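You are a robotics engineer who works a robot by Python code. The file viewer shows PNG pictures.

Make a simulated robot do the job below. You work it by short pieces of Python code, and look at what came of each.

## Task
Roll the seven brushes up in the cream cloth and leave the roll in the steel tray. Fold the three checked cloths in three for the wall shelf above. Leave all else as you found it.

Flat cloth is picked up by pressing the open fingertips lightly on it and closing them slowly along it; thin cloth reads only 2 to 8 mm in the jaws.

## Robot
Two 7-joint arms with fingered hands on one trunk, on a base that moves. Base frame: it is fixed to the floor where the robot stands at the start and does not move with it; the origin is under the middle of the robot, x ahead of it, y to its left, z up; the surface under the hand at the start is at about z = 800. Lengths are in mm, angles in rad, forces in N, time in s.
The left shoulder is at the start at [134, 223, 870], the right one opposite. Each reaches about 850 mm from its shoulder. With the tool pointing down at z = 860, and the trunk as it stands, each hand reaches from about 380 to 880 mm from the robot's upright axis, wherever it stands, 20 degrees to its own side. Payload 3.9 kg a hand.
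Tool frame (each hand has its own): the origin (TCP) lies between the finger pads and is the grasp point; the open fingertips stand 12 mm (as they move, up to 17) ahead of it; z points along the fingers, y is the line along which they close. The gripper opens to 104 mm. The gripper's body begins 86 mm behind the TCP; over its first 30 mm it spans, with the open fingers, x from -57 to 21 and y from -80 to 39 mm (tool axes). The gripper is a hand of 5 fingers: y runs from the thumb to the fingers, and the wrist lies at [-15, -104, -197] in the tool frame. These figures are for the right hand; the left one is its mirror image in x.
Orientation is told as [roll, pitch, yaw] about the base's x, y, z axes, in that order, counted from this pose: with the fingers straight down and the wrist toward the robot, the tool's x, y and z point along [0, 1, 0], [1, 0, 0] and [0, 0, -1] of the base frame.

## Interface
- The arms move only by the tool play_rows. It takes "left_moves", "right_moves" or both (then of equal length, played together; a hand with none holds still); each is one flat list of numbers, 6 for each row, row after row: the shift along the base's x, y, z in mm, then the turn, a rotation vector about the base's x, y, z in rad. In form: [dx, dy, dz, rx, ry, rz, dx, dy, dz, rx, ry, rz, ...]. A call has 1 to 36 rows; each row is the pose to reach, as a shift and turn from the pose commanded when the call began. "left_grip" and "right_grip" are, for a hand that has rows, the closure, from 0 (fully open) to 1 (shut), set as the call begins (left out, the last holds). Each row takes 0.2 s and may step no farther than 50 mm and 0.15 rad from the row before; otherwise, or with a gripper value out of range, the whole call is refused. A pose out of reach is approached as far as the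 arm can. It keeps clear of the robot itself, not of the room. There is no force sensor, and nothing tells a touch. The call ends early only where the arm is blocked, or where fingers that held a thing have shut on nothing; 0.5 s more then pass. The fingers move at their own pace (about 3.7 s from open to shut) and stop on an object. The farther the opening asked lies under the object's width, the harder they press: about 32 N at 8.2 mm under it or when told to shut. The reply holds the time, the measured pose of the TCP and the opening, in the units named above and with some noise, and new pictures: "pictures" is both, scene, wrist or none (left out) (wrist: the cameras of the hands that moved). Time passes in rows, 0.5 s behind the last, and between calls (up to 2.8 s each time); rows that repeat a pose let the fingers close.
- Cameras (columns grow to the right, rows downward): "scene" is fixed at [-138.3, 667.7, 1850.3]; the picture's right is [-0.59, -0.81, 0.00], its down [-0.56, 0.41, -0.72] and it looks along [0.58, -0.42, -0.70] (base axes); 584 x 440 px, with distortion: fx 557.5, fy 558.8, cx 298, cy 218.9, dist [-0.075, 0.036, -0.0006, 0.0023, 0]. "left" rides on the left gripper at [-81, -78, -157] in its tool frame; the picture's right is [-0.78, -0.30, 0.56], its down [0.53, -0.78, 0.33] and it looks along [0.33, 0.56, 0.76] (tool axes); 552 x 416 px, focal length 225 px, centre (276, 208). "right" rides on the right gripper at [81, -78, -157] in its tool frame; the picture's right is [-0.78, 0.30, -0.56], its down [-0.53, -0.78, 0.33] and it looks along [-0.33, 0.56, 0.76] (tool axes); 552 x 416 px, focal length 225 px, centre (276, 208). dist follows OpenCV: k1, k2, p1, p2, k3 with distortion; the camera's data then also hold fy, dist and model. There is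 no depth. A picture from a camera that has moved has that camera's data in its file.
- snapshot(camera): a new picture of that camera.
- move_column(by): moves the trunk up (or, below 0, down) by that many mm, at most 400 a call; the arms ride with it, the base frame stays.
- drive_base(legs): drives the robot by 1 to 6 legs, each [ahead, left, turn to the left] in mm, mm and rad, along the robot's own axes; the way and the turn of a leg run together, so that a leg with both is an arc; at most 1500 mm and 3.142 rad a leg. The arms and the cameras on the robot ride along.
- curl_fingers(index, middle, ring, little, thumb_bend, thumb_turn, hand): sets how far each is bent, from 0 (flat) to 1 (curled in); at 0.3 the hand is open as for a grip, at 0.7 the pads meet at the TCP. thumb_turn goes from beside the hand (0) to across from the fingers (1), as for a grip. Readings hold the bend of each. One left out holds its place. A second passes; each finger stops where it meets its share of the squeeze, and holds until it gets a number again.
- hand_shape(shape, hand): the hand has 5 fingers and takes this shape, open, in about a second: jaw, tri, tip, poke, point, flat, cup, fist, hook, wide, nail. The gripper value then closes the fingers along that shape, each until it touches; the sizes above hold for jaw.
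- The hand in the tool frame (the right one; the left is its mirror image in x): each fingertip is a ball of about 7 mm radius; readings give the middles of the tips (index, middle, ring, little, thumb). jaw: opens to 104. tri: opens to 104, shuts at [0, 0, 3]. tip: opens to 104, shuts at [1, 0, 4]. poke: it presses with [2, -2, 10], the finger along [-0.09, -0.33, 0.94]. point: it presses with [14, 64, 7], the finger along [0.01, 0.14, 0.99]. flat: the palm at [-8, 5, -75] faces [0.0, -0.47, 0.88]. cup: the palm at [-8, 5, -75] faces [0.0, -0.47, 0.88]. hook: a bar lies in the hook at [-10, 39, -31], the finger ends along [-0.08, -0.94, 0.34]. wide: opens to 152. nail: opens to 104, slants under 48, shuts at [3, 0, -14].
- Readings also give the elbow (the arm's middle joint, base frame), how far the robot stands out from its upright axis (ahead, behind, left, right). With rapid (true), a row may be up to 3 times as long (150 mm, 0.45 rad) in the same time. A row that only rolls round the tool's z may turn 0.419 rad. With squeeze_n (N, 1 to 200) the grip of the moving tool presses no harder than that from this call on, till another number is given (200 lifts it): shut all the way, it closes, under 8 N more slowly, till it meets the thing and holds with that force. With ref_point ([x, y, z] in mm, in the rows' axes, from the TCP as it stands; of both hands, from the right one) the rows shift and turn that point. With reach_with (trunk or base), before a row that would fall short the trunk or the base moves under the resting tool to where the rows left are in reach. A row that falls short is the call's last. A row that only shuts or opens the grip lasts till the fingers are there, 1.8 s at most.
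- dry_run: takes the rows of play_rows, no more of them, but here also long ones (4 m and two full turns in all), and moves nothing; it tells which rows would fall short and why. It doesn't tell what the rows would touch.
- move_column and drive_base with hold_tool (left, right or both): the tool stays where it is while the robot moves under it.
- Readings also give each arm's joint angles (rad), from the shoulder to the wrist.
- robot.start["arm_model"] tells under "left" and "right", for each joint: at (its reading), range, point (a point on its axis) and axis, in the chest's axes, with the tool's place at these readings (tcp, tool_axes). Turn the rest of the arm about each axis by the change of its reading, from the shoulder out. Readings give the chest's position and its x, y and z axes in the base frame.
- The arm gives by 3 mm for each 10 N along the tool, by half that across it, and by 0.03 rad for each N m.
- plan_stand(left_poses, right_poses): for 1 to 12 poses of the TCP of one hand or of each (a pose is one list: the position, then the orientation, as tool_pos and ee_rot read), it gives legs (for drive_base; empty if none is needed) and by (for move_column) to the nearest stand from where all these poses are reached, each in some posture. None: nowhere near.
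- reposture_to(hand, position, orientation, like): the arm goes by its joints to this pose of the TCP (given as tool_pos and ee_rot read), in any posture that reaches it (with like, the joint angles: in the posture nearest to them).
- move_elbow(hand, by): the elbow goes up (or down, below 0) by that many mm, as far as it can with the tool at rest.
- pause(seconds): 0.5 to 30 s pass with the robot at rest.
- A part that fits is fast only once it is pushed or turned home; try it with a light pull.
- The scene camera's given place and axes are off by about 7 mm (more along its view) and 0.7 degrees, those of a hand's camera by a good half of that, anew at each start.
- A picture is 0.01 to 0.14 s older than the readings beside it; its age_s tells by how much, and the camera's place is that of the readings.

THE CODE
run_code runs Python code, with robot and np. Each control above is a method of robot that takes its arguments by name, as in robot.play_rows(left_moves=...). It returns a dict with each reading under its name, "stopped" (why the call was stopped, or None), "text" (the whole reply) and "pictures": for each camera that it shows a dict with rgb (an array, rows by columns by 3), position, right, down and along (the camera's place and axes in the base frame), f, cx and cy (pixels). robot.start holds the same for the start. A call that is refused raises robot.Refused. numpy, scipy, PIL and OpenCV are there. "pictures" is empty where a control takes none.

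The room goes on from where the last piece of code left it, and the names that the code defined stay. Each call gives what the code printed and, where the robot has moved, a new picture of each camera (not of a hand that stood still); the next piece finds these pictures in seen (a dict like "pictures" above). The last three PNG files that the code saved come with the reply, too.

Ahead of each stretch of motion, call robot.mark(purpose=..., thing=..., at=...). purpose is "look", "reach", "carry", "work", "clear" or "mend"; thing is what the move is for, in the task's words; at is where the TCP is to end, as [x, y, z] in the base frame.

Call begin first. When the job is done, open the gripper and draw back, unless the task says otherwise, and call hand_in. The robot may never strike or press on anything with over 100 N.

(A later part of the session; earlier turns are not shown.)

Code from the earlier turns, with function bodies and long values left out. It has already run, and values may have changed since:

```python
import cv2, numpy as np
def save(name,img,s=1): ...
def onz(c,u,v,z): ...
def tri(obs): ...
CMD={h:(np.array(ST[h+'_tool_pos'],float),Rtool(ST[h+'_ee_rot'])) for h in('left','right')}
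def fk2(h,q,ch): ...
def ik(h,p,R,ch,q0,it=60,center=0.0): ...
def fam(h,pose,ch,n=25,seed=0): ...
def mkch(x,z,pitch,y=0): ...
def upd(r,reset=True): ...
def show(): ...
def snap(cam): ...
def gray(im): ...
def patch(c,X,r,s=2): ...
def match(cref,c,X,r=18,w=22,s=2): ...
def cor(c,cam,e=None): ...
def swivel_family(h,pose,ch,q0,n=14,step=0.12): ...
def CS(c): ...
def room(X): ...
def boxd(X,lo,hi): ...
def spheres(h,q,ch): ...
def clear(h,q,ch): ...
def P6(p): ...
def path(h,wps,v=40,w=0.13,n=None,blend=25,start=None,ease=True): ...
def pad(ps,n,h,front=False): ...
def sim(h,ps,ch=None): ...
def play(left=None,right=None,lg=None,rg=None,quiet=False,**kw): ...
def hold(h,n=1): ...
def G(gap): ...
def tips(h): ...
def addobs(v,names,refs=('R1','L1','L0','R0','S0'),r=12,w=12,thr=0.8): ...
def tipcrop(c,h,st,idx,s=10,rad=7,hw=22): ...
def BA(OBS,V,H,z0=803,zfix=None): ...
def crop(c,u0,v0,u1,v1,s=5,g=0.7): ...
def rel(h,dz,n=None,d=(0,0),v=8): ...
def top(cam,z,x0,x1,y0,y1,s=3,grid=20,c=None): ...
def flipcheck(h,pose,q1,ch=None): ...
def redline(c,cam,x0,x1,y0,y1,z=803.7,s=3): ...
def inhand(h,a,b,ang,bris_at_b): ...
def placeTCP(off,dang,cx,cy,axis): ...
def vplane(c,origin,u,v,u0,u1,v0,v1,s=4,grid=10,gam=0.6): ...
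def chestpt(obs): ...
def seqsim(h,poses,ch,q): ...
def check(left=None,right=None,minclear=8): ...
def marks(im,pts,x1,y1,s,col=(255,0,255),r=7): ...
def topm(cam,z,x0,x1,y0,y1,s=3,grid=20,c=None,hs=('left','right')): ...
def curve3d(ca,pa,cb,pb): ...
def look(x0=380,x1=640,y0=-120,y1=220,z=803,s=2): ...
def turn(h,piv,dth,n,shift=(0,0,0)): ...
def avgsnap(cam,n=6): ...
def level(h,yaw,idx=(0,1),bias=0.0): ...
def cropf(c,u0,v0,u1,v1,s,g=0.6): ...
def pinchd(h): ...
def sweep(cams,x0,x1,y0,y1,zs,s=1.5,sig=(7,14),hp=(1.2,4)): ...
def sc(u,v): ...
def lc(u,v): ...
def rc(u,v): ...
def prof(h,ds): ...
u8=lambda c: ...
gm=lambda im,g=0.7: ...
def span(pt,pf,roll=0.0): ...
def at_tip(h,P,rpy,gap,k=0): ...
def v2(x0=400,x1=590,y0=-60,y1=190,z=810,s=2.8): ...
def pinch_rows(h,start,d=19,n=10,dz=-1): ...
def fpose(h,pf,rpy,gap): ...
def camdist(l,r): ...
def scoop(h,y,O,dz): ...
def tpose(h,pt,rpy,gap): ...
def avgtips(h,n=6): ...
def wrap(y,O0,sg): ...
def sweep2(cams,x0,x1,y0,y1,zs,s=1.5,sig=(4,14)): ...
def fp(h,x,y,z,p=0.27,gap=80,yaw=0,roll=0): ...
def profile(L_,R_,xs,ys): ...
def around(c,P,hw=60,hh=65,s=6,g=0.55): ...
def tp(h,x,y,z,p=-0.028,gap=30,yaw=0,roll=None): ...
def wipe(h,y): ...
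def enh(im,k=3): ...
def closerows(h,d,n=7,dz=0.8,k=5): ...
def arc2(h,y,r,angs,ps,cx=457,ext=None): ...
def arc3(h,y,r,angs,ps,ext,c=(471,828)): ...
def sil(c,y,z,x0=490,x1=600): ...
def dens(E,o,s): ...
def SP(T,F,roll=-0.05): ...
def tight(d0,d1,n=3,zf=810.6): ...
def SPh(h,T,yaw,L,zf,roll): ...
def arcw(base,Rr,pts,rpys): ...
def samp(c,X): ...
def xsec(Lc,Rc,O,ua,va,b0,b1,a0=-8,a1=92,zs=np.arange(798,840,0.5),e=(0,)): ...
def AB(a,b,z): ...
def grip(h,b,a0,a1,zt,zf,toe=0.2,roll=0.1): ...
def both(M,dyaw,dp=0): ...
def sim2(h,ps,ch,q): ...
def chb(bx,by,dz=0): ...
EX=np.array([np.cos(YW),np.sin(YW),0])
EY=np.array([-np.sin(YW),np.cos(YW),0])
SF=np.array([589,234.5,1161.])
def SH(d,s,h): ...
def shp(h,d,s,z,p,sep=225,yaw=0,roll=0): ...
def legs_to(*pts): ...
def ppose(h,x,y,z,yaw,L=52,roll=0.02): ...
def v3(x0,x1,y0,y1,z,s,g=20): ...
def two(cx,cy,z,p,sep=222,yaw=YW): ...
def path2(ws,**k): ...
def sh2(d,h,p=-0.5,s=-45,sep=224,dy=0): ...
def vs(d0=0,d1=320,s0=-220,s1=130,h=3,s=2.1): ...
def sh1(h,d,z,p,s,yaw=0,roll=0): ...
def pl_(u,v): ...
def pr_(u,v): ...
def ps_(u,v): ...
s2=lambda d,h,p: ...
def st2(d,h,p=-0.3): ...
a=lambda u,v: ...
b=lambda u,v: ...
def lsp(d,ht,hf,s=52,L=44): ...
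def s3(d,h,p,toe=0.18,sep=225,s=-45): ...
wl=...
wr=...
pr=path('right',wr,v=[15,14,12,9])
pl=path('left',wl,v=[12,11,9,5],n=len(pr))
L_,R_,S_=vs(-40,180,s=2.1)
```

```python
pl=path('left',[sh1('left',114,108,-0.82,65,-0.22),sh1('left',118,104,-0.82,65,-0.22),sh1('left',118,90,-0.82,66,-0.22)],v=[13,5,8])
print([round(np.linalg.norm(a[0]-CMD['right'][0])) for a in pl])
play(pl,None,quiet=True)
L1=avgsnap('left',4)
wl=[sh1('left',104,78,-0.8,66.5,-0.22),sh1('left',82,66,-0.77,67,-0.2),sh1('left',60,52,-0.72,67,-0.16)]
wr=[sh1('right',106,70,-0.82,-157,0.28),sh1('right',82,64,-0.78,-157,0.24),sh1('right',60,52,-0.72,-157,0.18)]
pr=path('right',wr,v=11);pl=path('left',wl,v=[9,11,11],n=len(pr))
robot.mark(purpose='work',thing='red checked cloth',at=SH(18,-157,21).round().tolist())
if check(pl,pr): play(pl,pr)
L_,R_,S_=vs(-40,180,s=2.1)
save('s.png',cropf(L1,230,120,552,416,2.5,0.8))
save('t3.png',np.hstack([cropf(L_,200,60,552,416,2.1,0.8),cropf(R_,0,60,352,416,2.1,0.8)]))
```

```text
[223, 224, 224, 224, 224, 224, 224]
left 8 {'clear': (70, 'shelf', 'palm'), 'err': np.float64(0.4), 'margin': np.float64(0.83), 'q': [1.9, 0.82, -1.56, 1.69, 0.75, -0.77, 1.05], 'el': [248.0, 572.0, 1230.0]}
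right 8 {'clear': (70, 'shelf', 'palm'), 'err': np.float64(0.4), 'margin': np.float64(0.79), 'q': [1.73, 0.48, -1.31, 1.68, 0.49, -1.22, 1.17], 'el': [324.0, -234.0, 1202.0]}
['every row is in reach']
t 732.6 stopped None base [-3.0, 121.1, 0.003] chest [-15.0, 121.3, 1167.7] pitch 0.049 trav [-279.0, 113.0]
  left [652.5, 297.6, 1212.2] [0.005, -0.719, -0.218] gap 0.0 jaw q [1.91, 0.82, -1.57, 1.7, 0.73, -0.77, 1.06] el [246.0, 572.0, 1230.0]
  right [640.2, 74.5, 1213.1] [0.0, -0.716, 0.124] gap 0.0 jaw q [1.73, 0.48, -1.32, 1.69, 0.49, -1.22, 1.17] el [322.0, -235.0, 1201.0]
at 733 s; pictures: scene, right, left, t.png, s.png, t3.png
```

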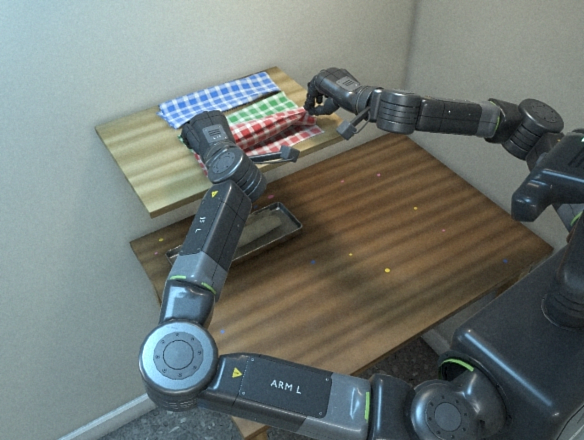

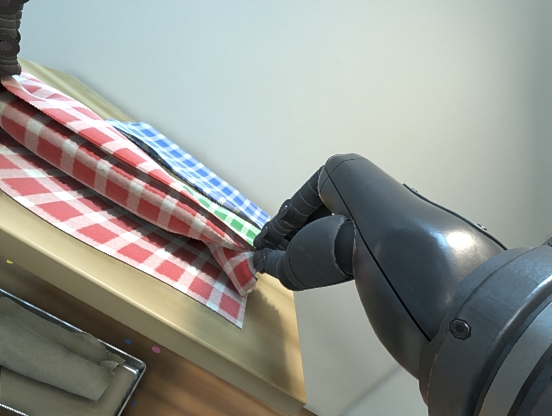

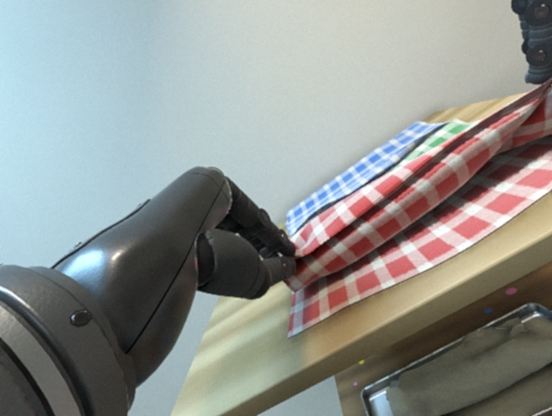

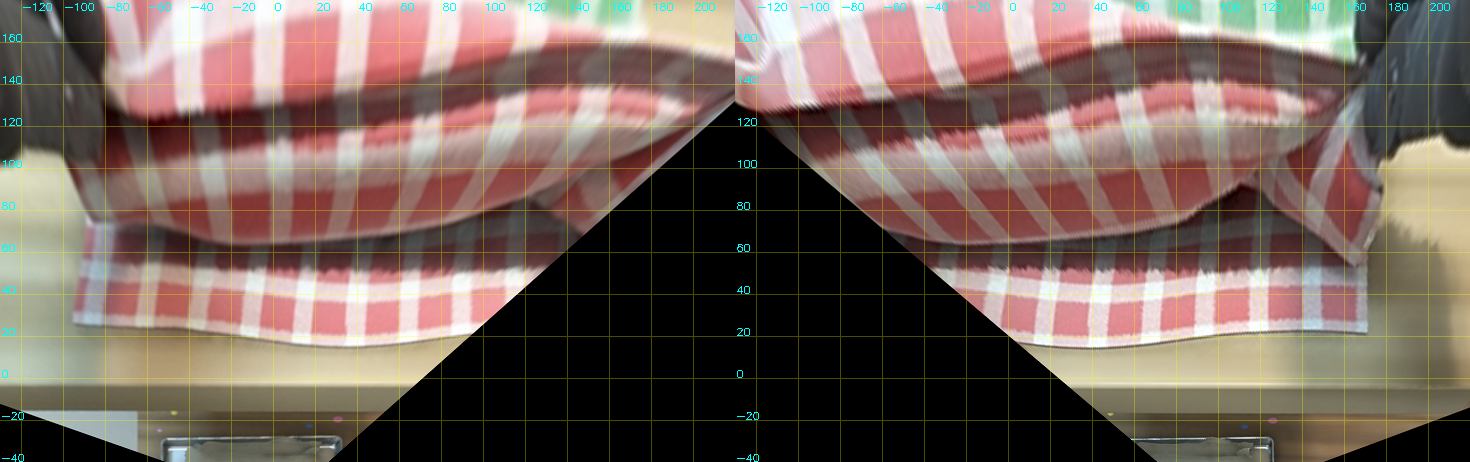

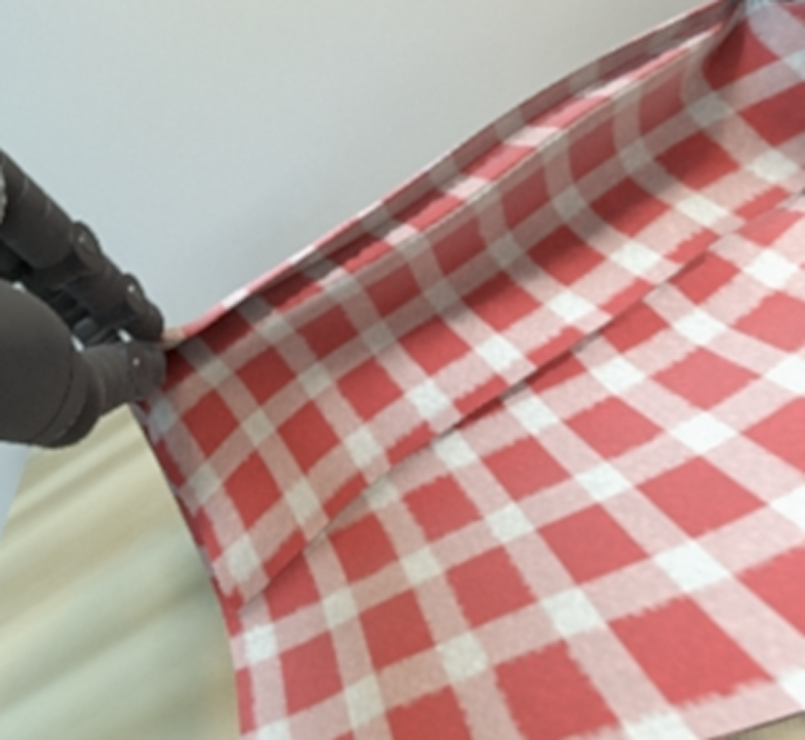

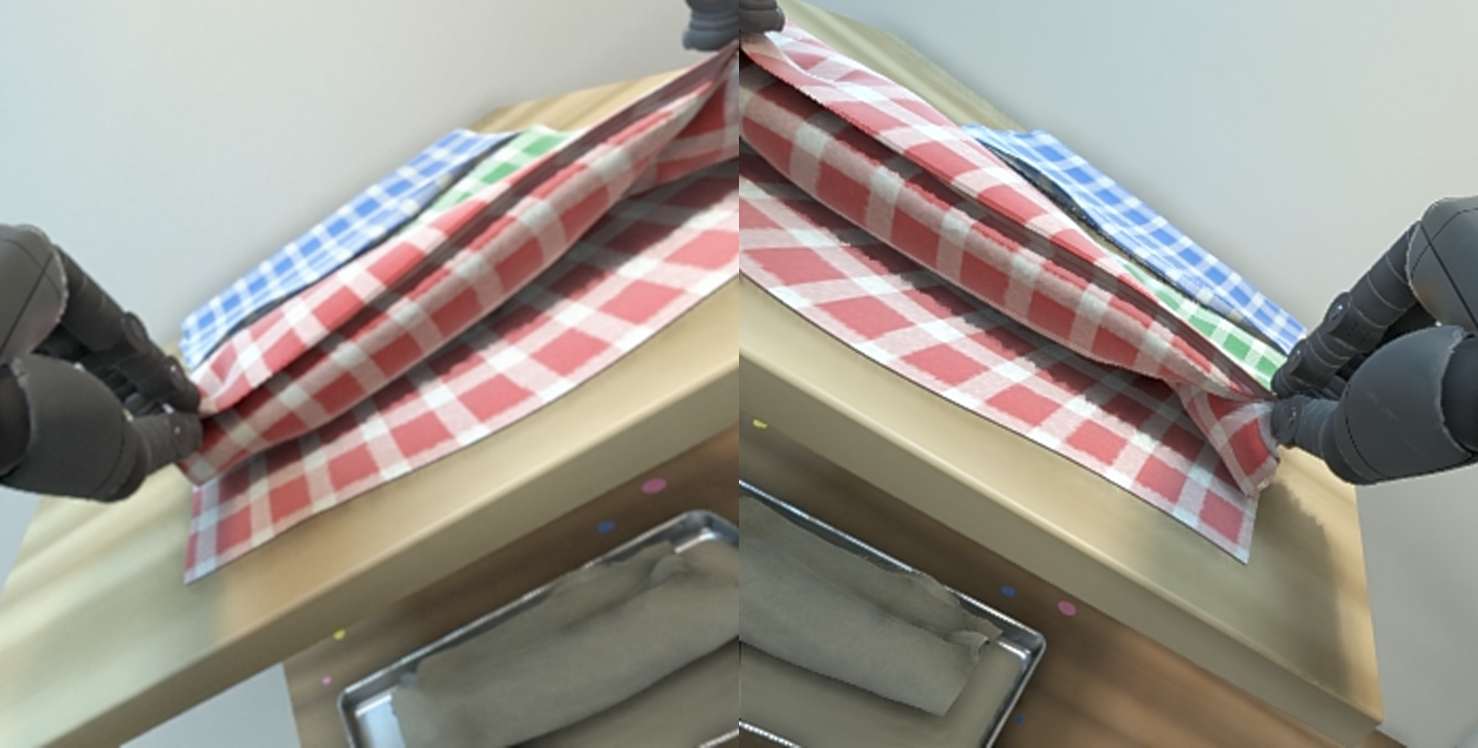

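```python
R_=avgsnap('right',12);L_=avgsnap('left',12);S_=avgsnap('scene',12)
save('t3.png',np.hstack([cropf(R_,180,220,290,335,6.5,0.6),cropf(L_,470,70,552,185,6.5,0.6)]))
save('s.png',cropf(S_,285,95,340,145,14,0.7))
```

```text
at 733 s; pictures: t3.png, s.png
```

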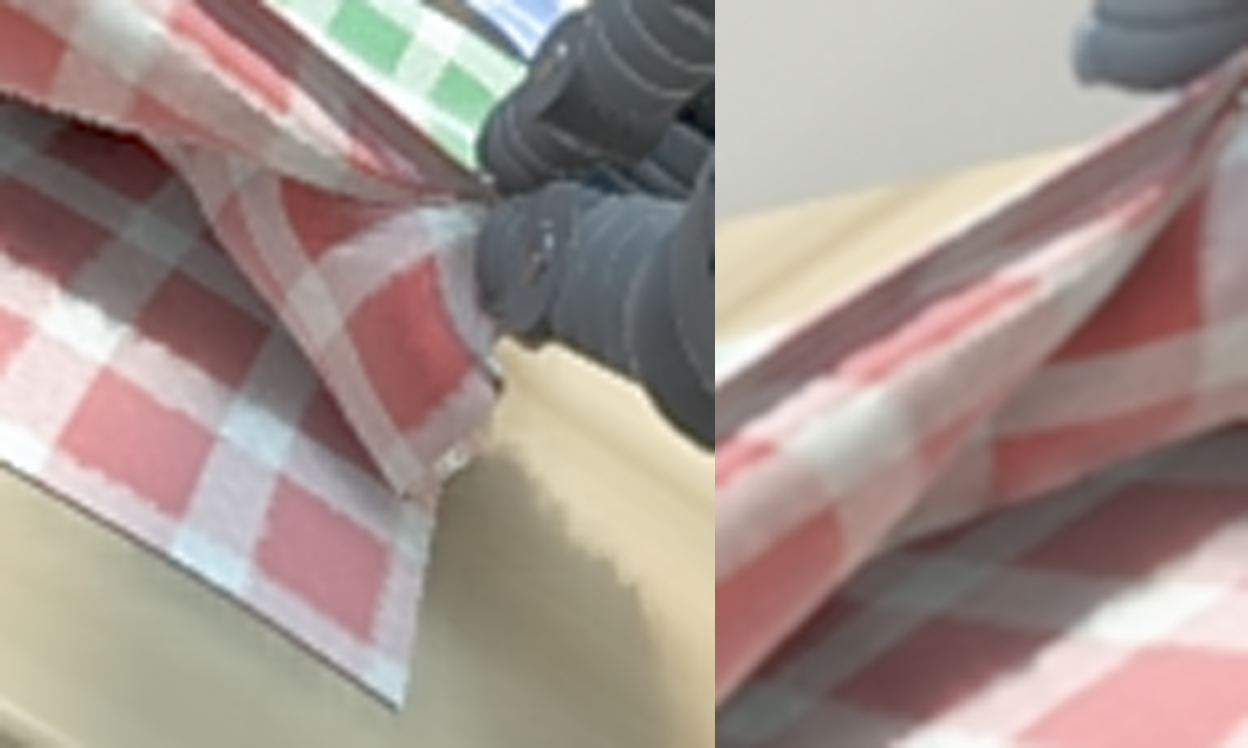

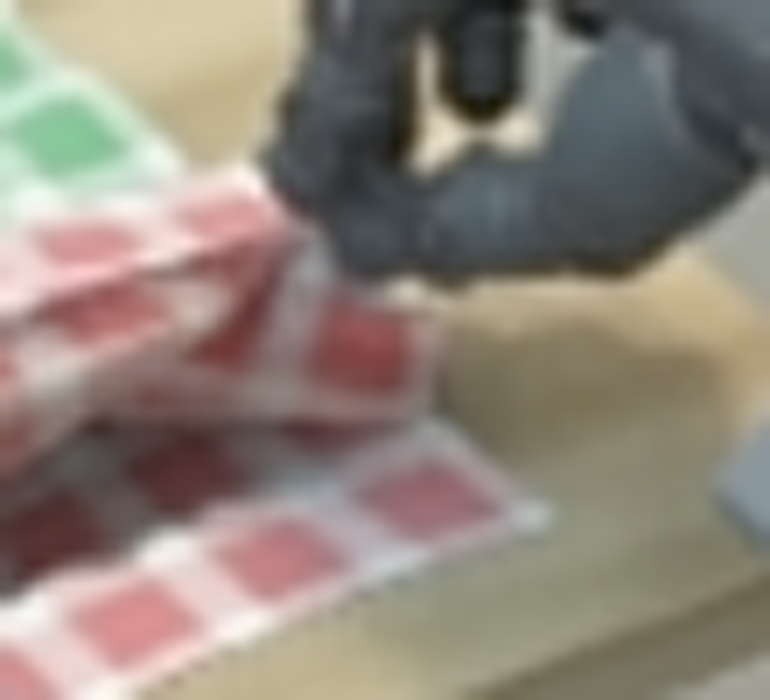

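```python
pl,pr=path2([s3(38,39,-0.68,0.13,224),s3(22,24,-0.64,0.1,224)],v=[10,9])
play(pl,pr)
L_,R_,S_=vs(-40,180,s=2.1)
save('t3.png',np.hstack([cropf(L_,200,0,552,356,2.1,0.9),cropf(R_,0,0,352,356,2.1,0.9)]))
```

```text
t 735.1 stopped None base [-3.0, 121.1, 0.003] chest [-15.4, 121.4, 1168.2] pitch 0.049 trav [-279.0, 113.0]
  left [614.7, 299.8, 1184.5] [0.002, -0.639, -0.159] gap 0.0 jaw q [1.92, 0.87, -1.6, 1.85, 0.73, -0.92, 1.15] el [235.0, 583.0, 1230.0]
  right [602.7, 76.6, 1184.8] [0.002, -0.642, 0.044] gap 0.0 jaw q [1.73, 0.47, -1.34, 1.81, 0.5, -1.42, 1.26] el [324.0, -231.0, 1200.0]
at 735 s; pictures: scene, right, left, t.png, s.png, t3.png
```

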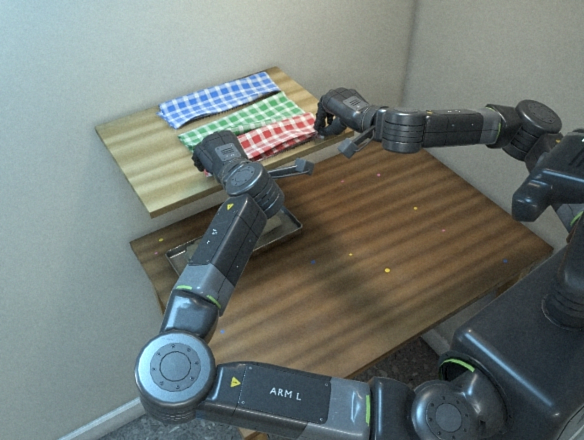

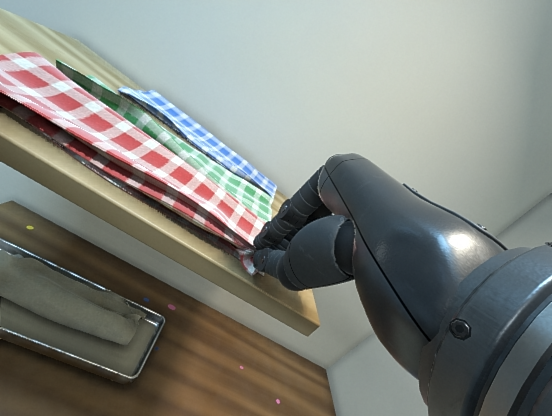

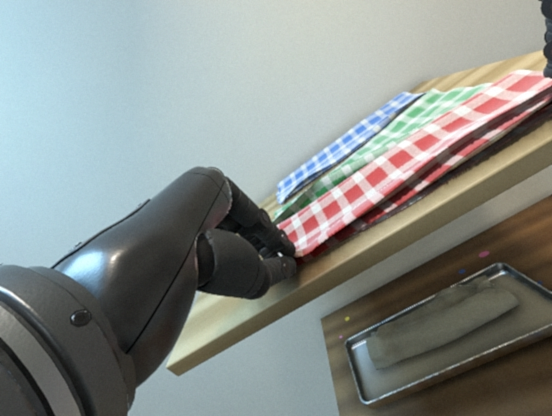

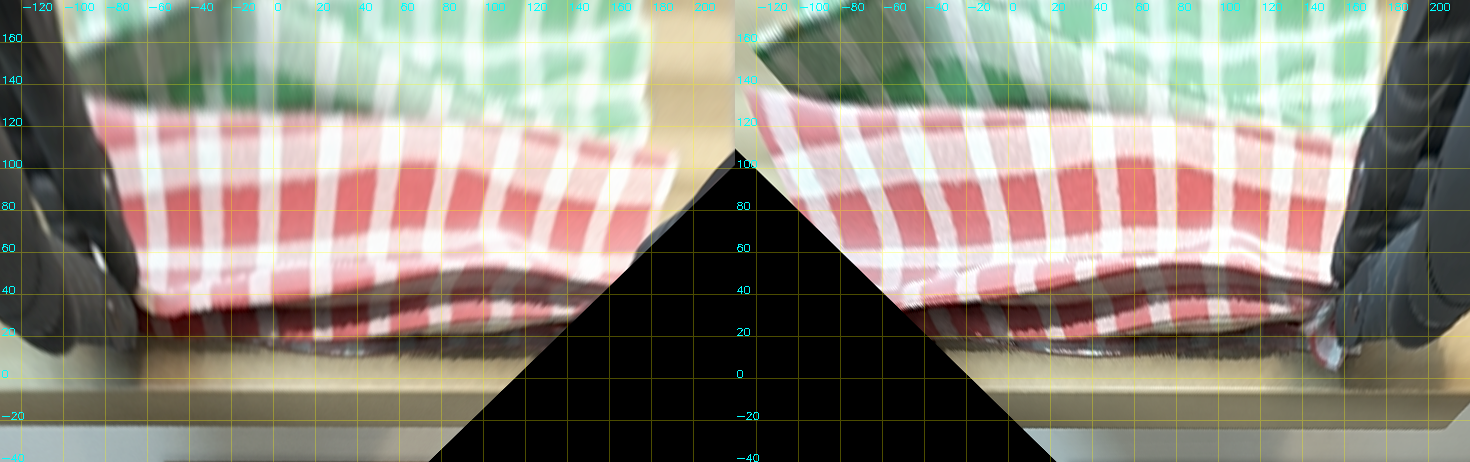

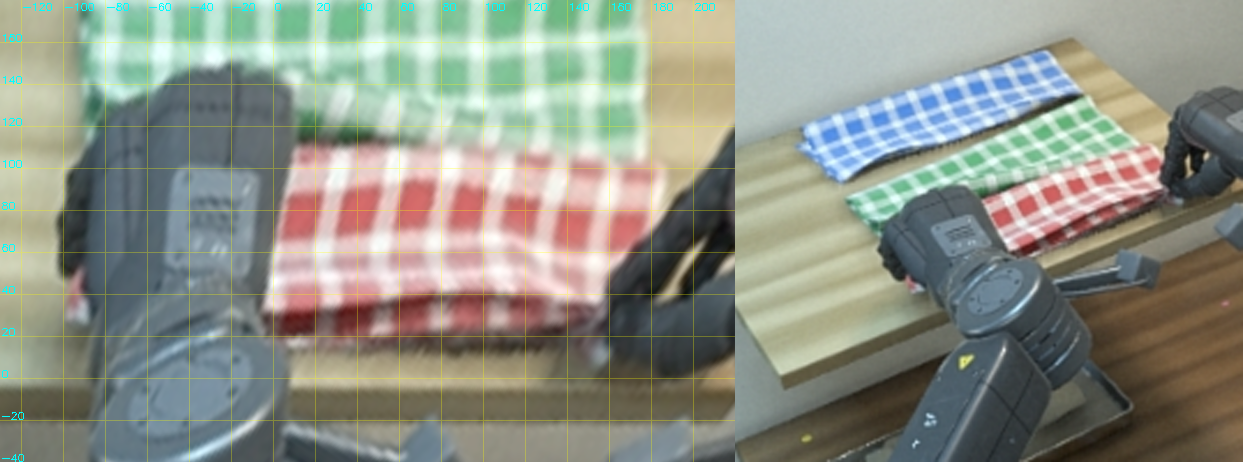

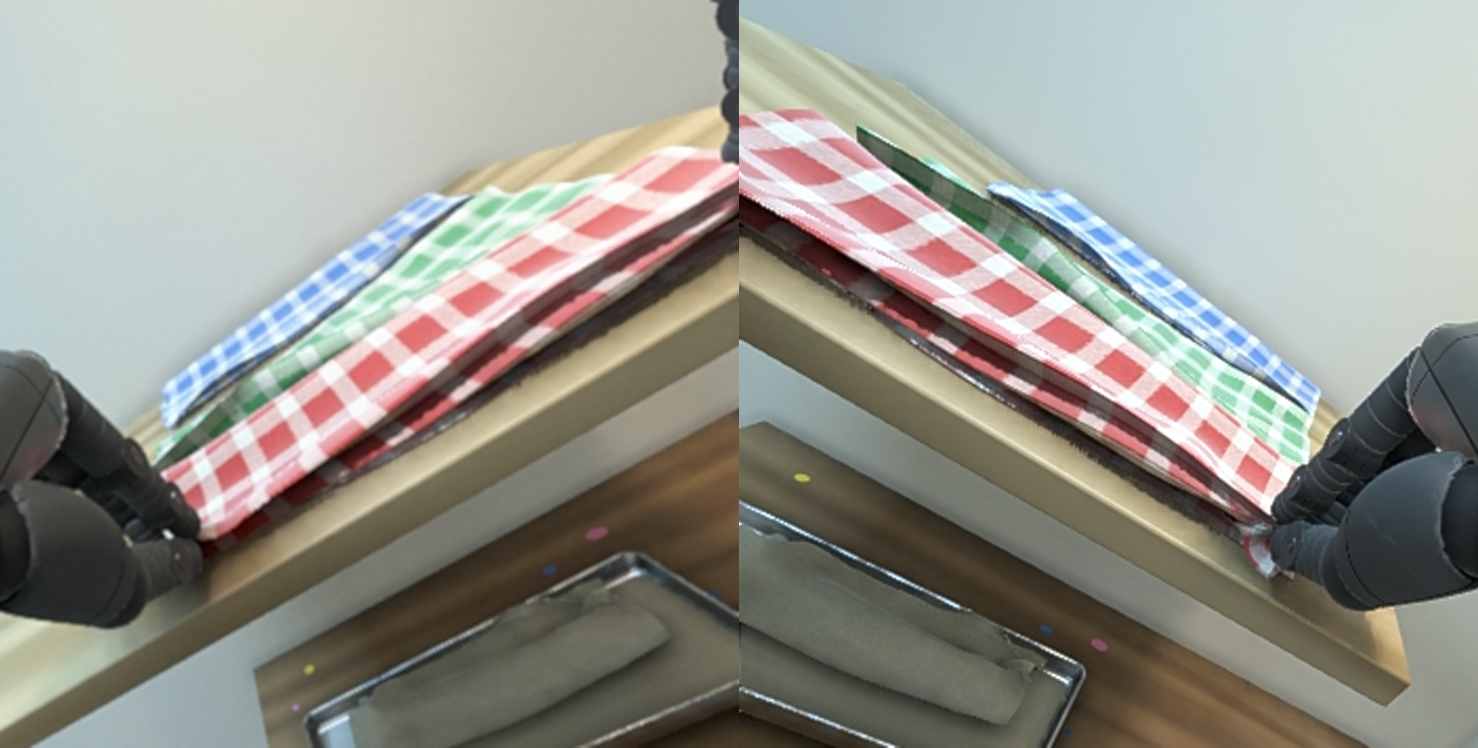

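```python
ds=[(-2,0,-1),(-4,0,0),(-5,0,3),(-5,0,6),(-5,0,11),(-5,0,22),(-8,0,40),(-22,0,58),(-45,0,72),(-62,0,80)]
robot.mark(purpose='clear',thing='red checked cloth',at=(CMD['right'][0]+ds[-1]).round().tolist())
play(prof('left',ds),prof('right',ds),lg=G(30),rg=G(30))
L_,R_,S_=vs(-20,320,h=8,s=2.1)
save('t3.png',np.hstack([cropf(L_,200,40,552,396,2.1,1.0),cropf(R_,0,40,352,396,2.1,1.0)]))
```

```text
t 738.4 stopped None base [-3.0, 121.1, 0.003] chest [-15.8, 121.4, 1168.3] pitch 0.048 trav [-279.0, 113.0]
  left [552.5, 300.0, 1264.8] [0.0, -0.64, -0.157] gap 30.1 jaw q [2.1, 0.92, -1.51, 1.96, 0.95, -1.1, 1.06] el [208.0, 594.0, 1264.0]
  right [540.5, 76.3, 1264.9] [0.002, -0.642, 0.042] gap 29.4 jaw q [1.88, 0.47, -1.23, 1.9, 0.68, -1.61, 1.23] el [314.0, -231.0, 1249.0]
at 738 s; pictures: scene, right, left, t.png, s.png, t3.png
```

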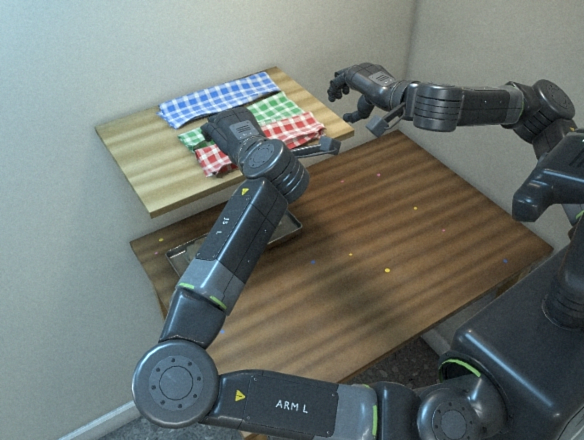

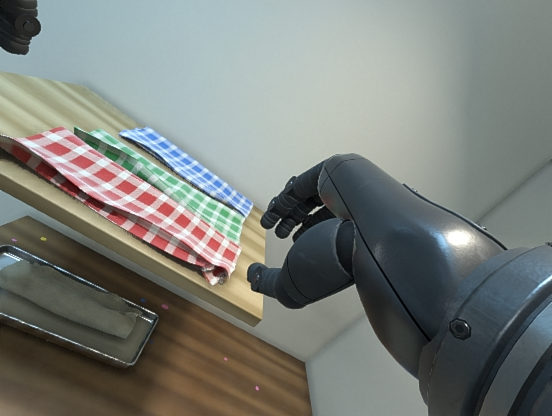

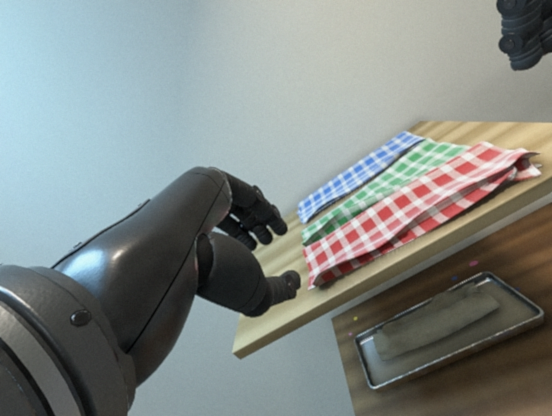

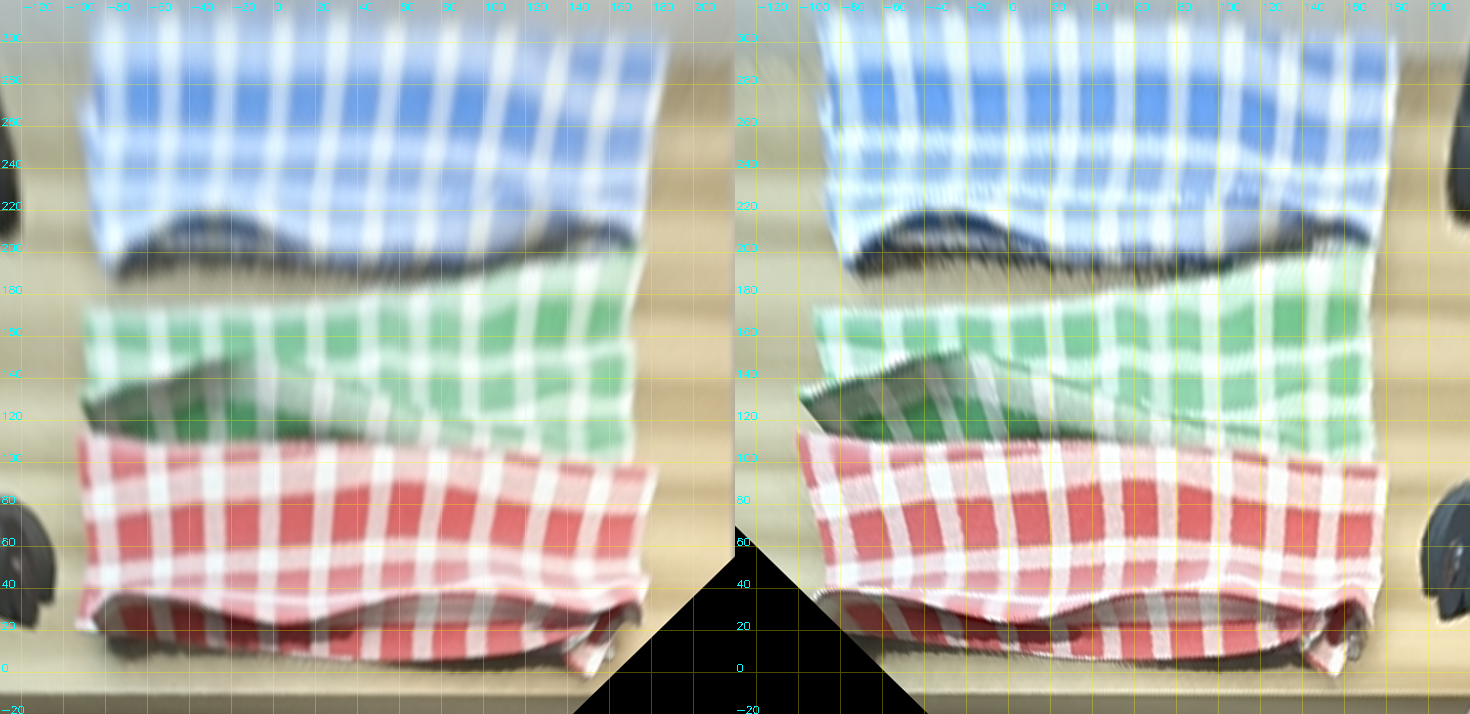

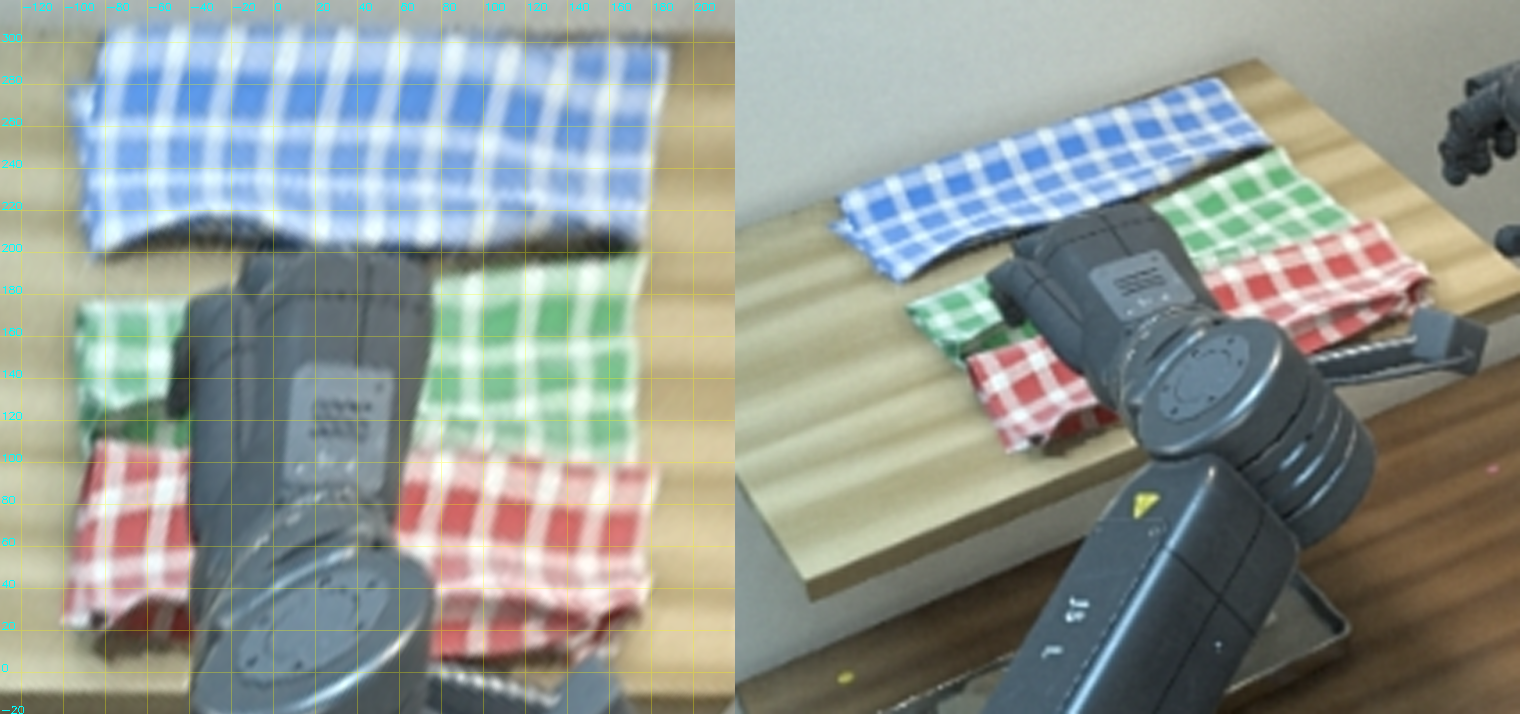

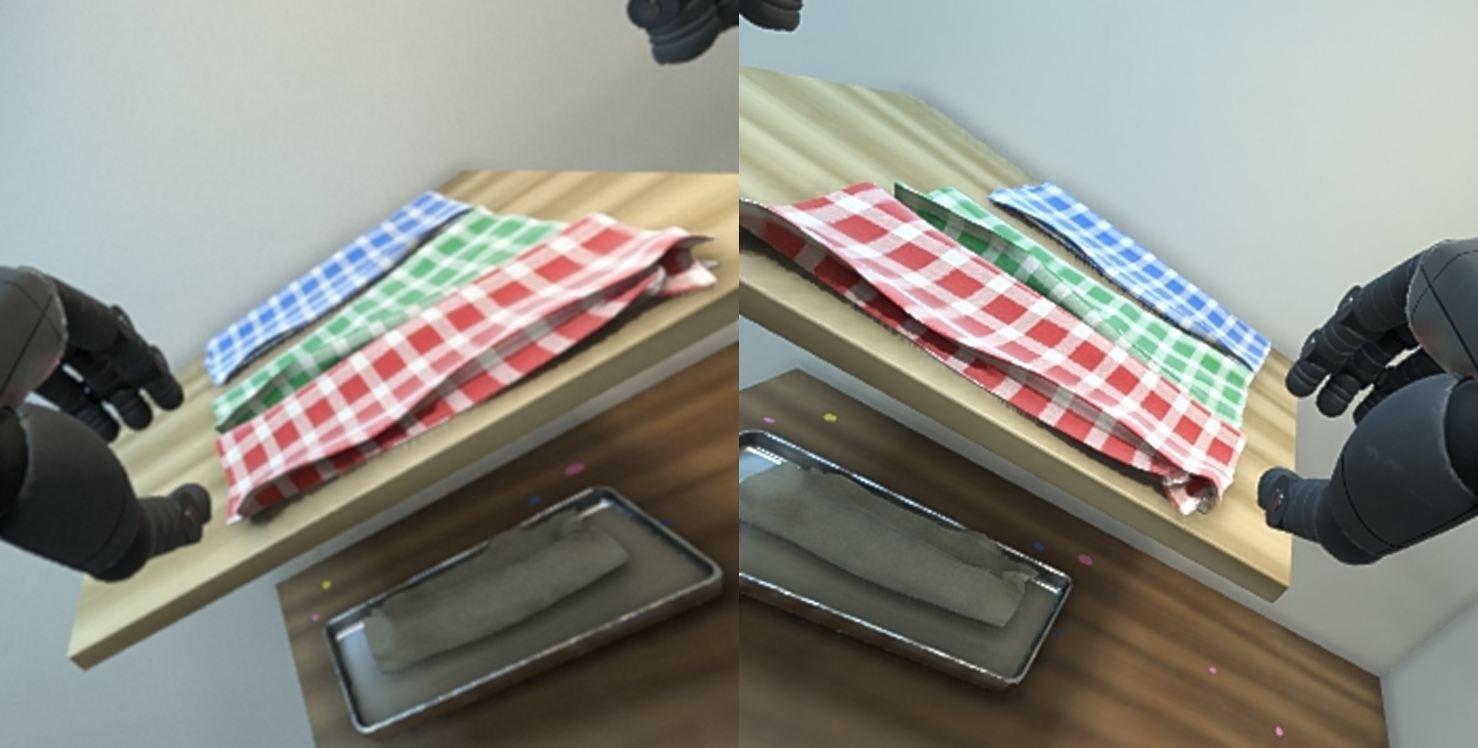

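```python
R_=avgsnap('right',12);L_=avgsnap('left',12);S_=avgsnap('scene',12)
save('t3.png',np.hstack([cropf(R_,175,225,260,300,9,0.8),cropf(L_,477,130,552,205,9,0.8)]))
save('t.png',np.hstack([cropf(R_,0,110,130,220,6,0.8),cropf(L_,290,200,400,310,6,0.8)]))
save('s.png',cropf(S_,285,95,340,145,14,0.8))
```

```text
at 738 s; pictures: t3.png, t.png, s.png
```

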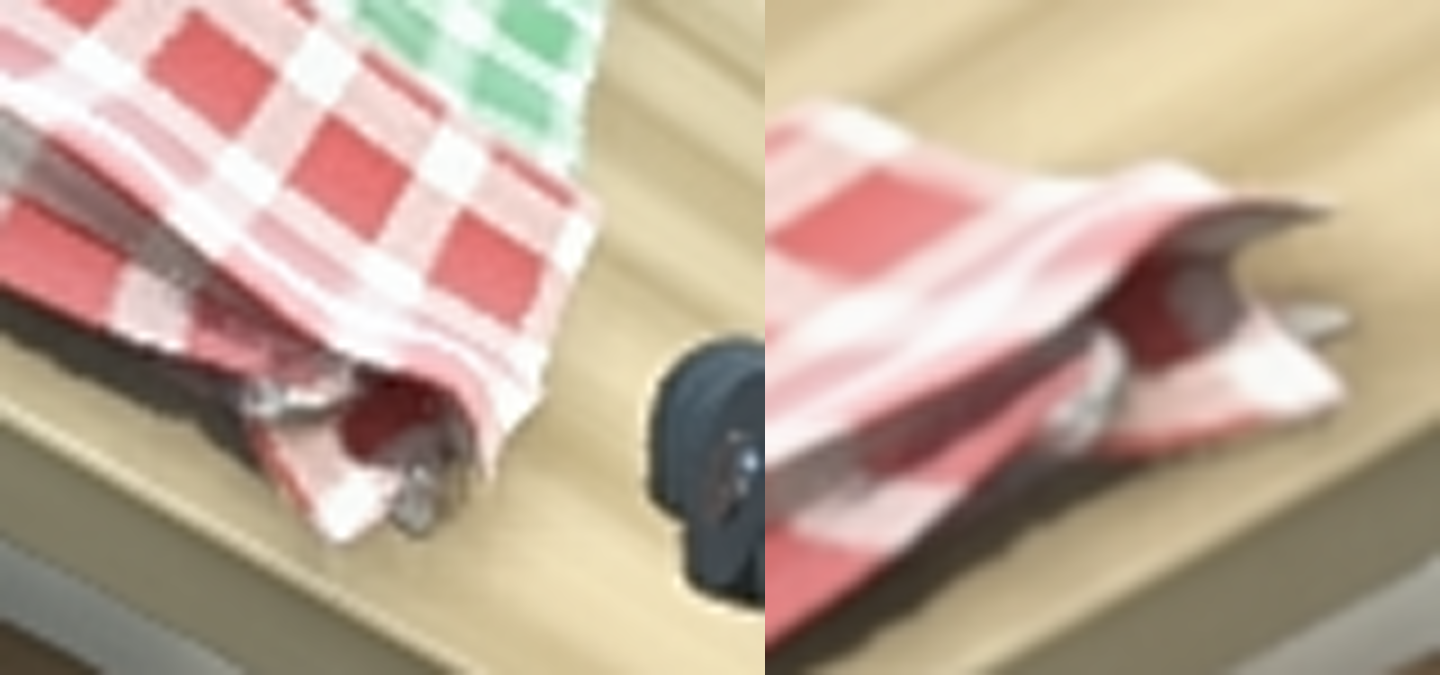

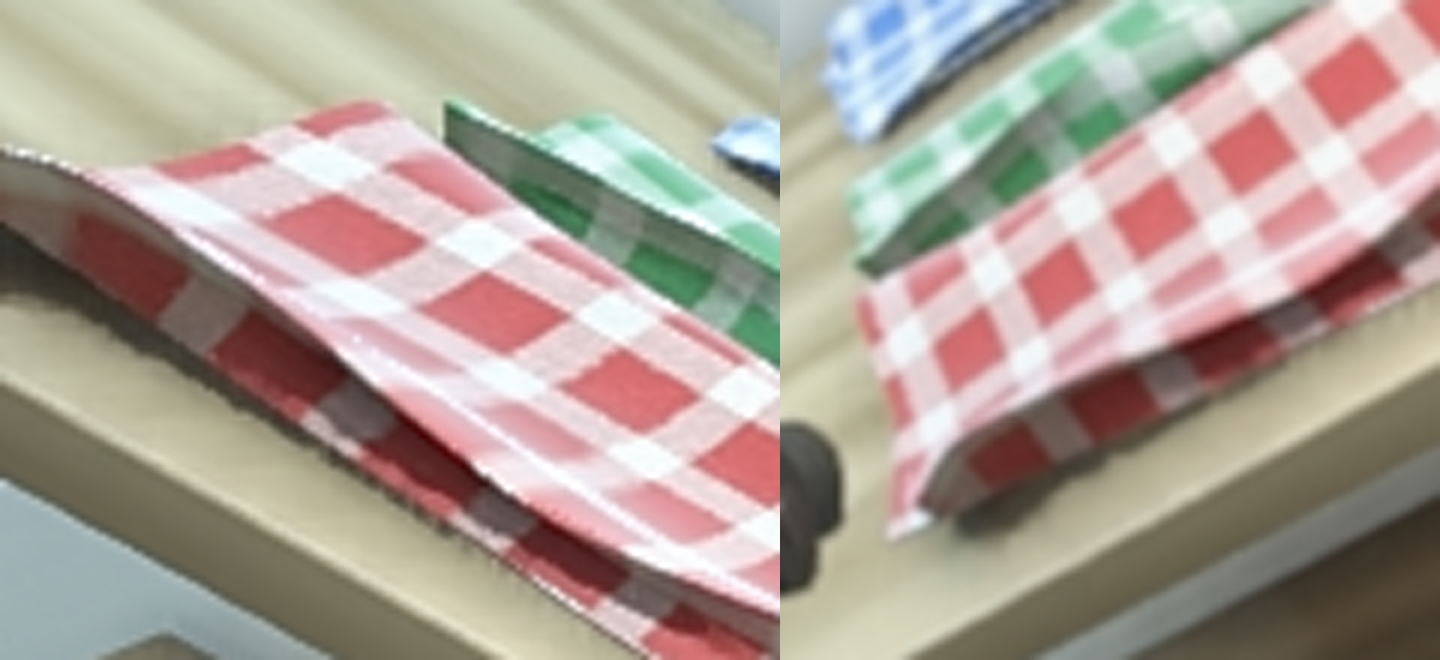

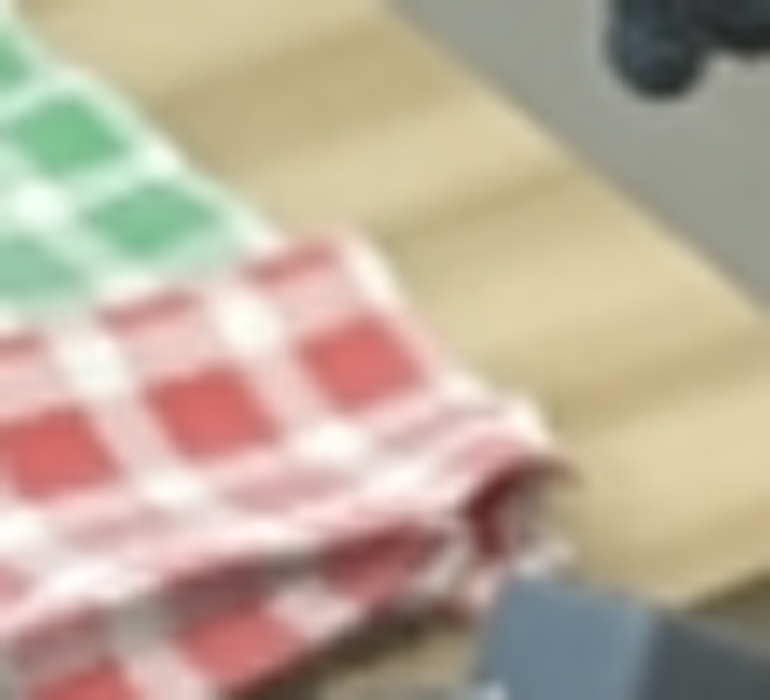

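```python
cl,cr,cs=cor(L_,'left'),cor(R_,'right'),cor(S_,'scene')
def P_(c,u0,v0,s,u,v,off=0): return (c,u0+(u-off+.5)/s-.5,v0+(v+.5)/s-.5)
pts=dict(red_right_lip=[P_(cr,175,225,9,490,478),P_(cl,477,130,9,1335,212,765)],
 red_right_top=[P_(cr,175,225,9,530,352),P_(cl,477,130,9,1160,165,765)],
 red_right_low=[P_(cr,175,225,9,340,542),P_(cl,477,130,9,1340,400,765)],
 red_right_far=[P_(cr,175,225,9,598,205),P_(cl,477,130,9,825,102,765)],
 red_left_far=[P_(cr,0,110,6,365,100),P_(cl,290,200,6,858,290,780)],
 green_ridge_left=[P_(cr,0,110,6,448,102),P_(cl,290,200,6,858,262,780)])
for n,q in pts.items():
    p,e=tri(q);print(n,round((p-SF)@EX),round((p-SF)@EY),round(p[2]-1161,1),e)
```

```text
red_right_lip 18 -172 11.2 [[-0.2, 0.3], [-0.3, -0.3]]
red_right_top 32 -169 19.1 [[-1.1, 1.4], [-1.6, -1.6]]
red_right_low 8 -159 -1.1 [[-0.2, 0.3], [-0.4, -0.3]]
red_right_far 87 -177 13.7 [[-0.3, 0.4], [-0.4, -0.4]]
red_left_far 83 83 24.5 [[0.6, -0.6], [0.4, 0.6]]
green_ridge_left 105 84 21.0 [[-0.3, 0.3], [-0.2, -0.2]]
at 738 s; pictures: none, as the robot has not moved
```

```python
pl=path('left',[[455,420,1215,0,-0.55,-0.1]],n=7);pr=path('right',[[480,50,1225,0,-0.6,0.05]],n=7)
robot.mark(purpose='clear',thing='red checked cloth',at=[480,50,1225])
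if check(pl,pr): play(pl,pr,lg=0,rg=0)
S_=avgsnap('scene',10);L_=avgsnap('left',6);R_=avgsnap('right',6)
save('s.png',cropf(S_,90,50,400,300,4.4,0.9))
save('t3.png',np.hstack([around(cor(L_,'left'),[750,230,815],90,90,4,0.7),around(cor(R_,'right'),[750,230,815],90,90,4,0.7)]))
cs=cor(S_,'scene');print([onz(cs,u,v,824).round().tolist() for u,v in[(166,253),(184,283),(303,230),(278,202)]])
```

```text
left 7 {'clear': (147, 'shelf', 'knuck'), 'err': np.float64(0.3), 'margin': np.float64(0.29), 'q': [2.14, 1.39, -1.49, 2.23, 1.17, -1.11, 0.85], 'el': [85.0, 663.0, 1203.0]}
right 7 {'clear': (87, 'side', 'elbow'), 'err': np.float64(0.2), 'margin': np.float64(0.28), 'q': [1.85, 0.58, -1.2, 2.16, 0.75, -1.73, 1.32], 'el': [302.0, -263.0, 1235.0]}
['every row is in reach']
t 741.1 stopped None base [-3.0, 121.1, 0.003] chest [-17.3, 121.8, 1170.6] pitch 0.046 trav [-279.0, 113.0]
  left [455.0, 419.8, 1215.1] [0.0, -0.555, -0.1] gap 95.7 jaw q [2.13, 1.4, -1.5, 2.24, 1.14, -1.1, 0.87] el [83.0, 664.0, 1204.0]
  right [479.7, 50.5, 1225.4] [-0.004, -0.604, 0.047] gap 96.3 jaw q [1.84, 0.58, -1.21, 2.17, 0.73, -1.73, 1.33] el [301.0, -263.0, 1235.0]
crop 346 150 4
crop 0 166 4
[[805.0, 391.0, 824.0], [694.0, 399.0, 824.0], [666.0, 70.0, 824.0], [791.0, 62.0, 824.0]]
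at 742 s; pictures: scene, right, left, s.png, t3.png
```

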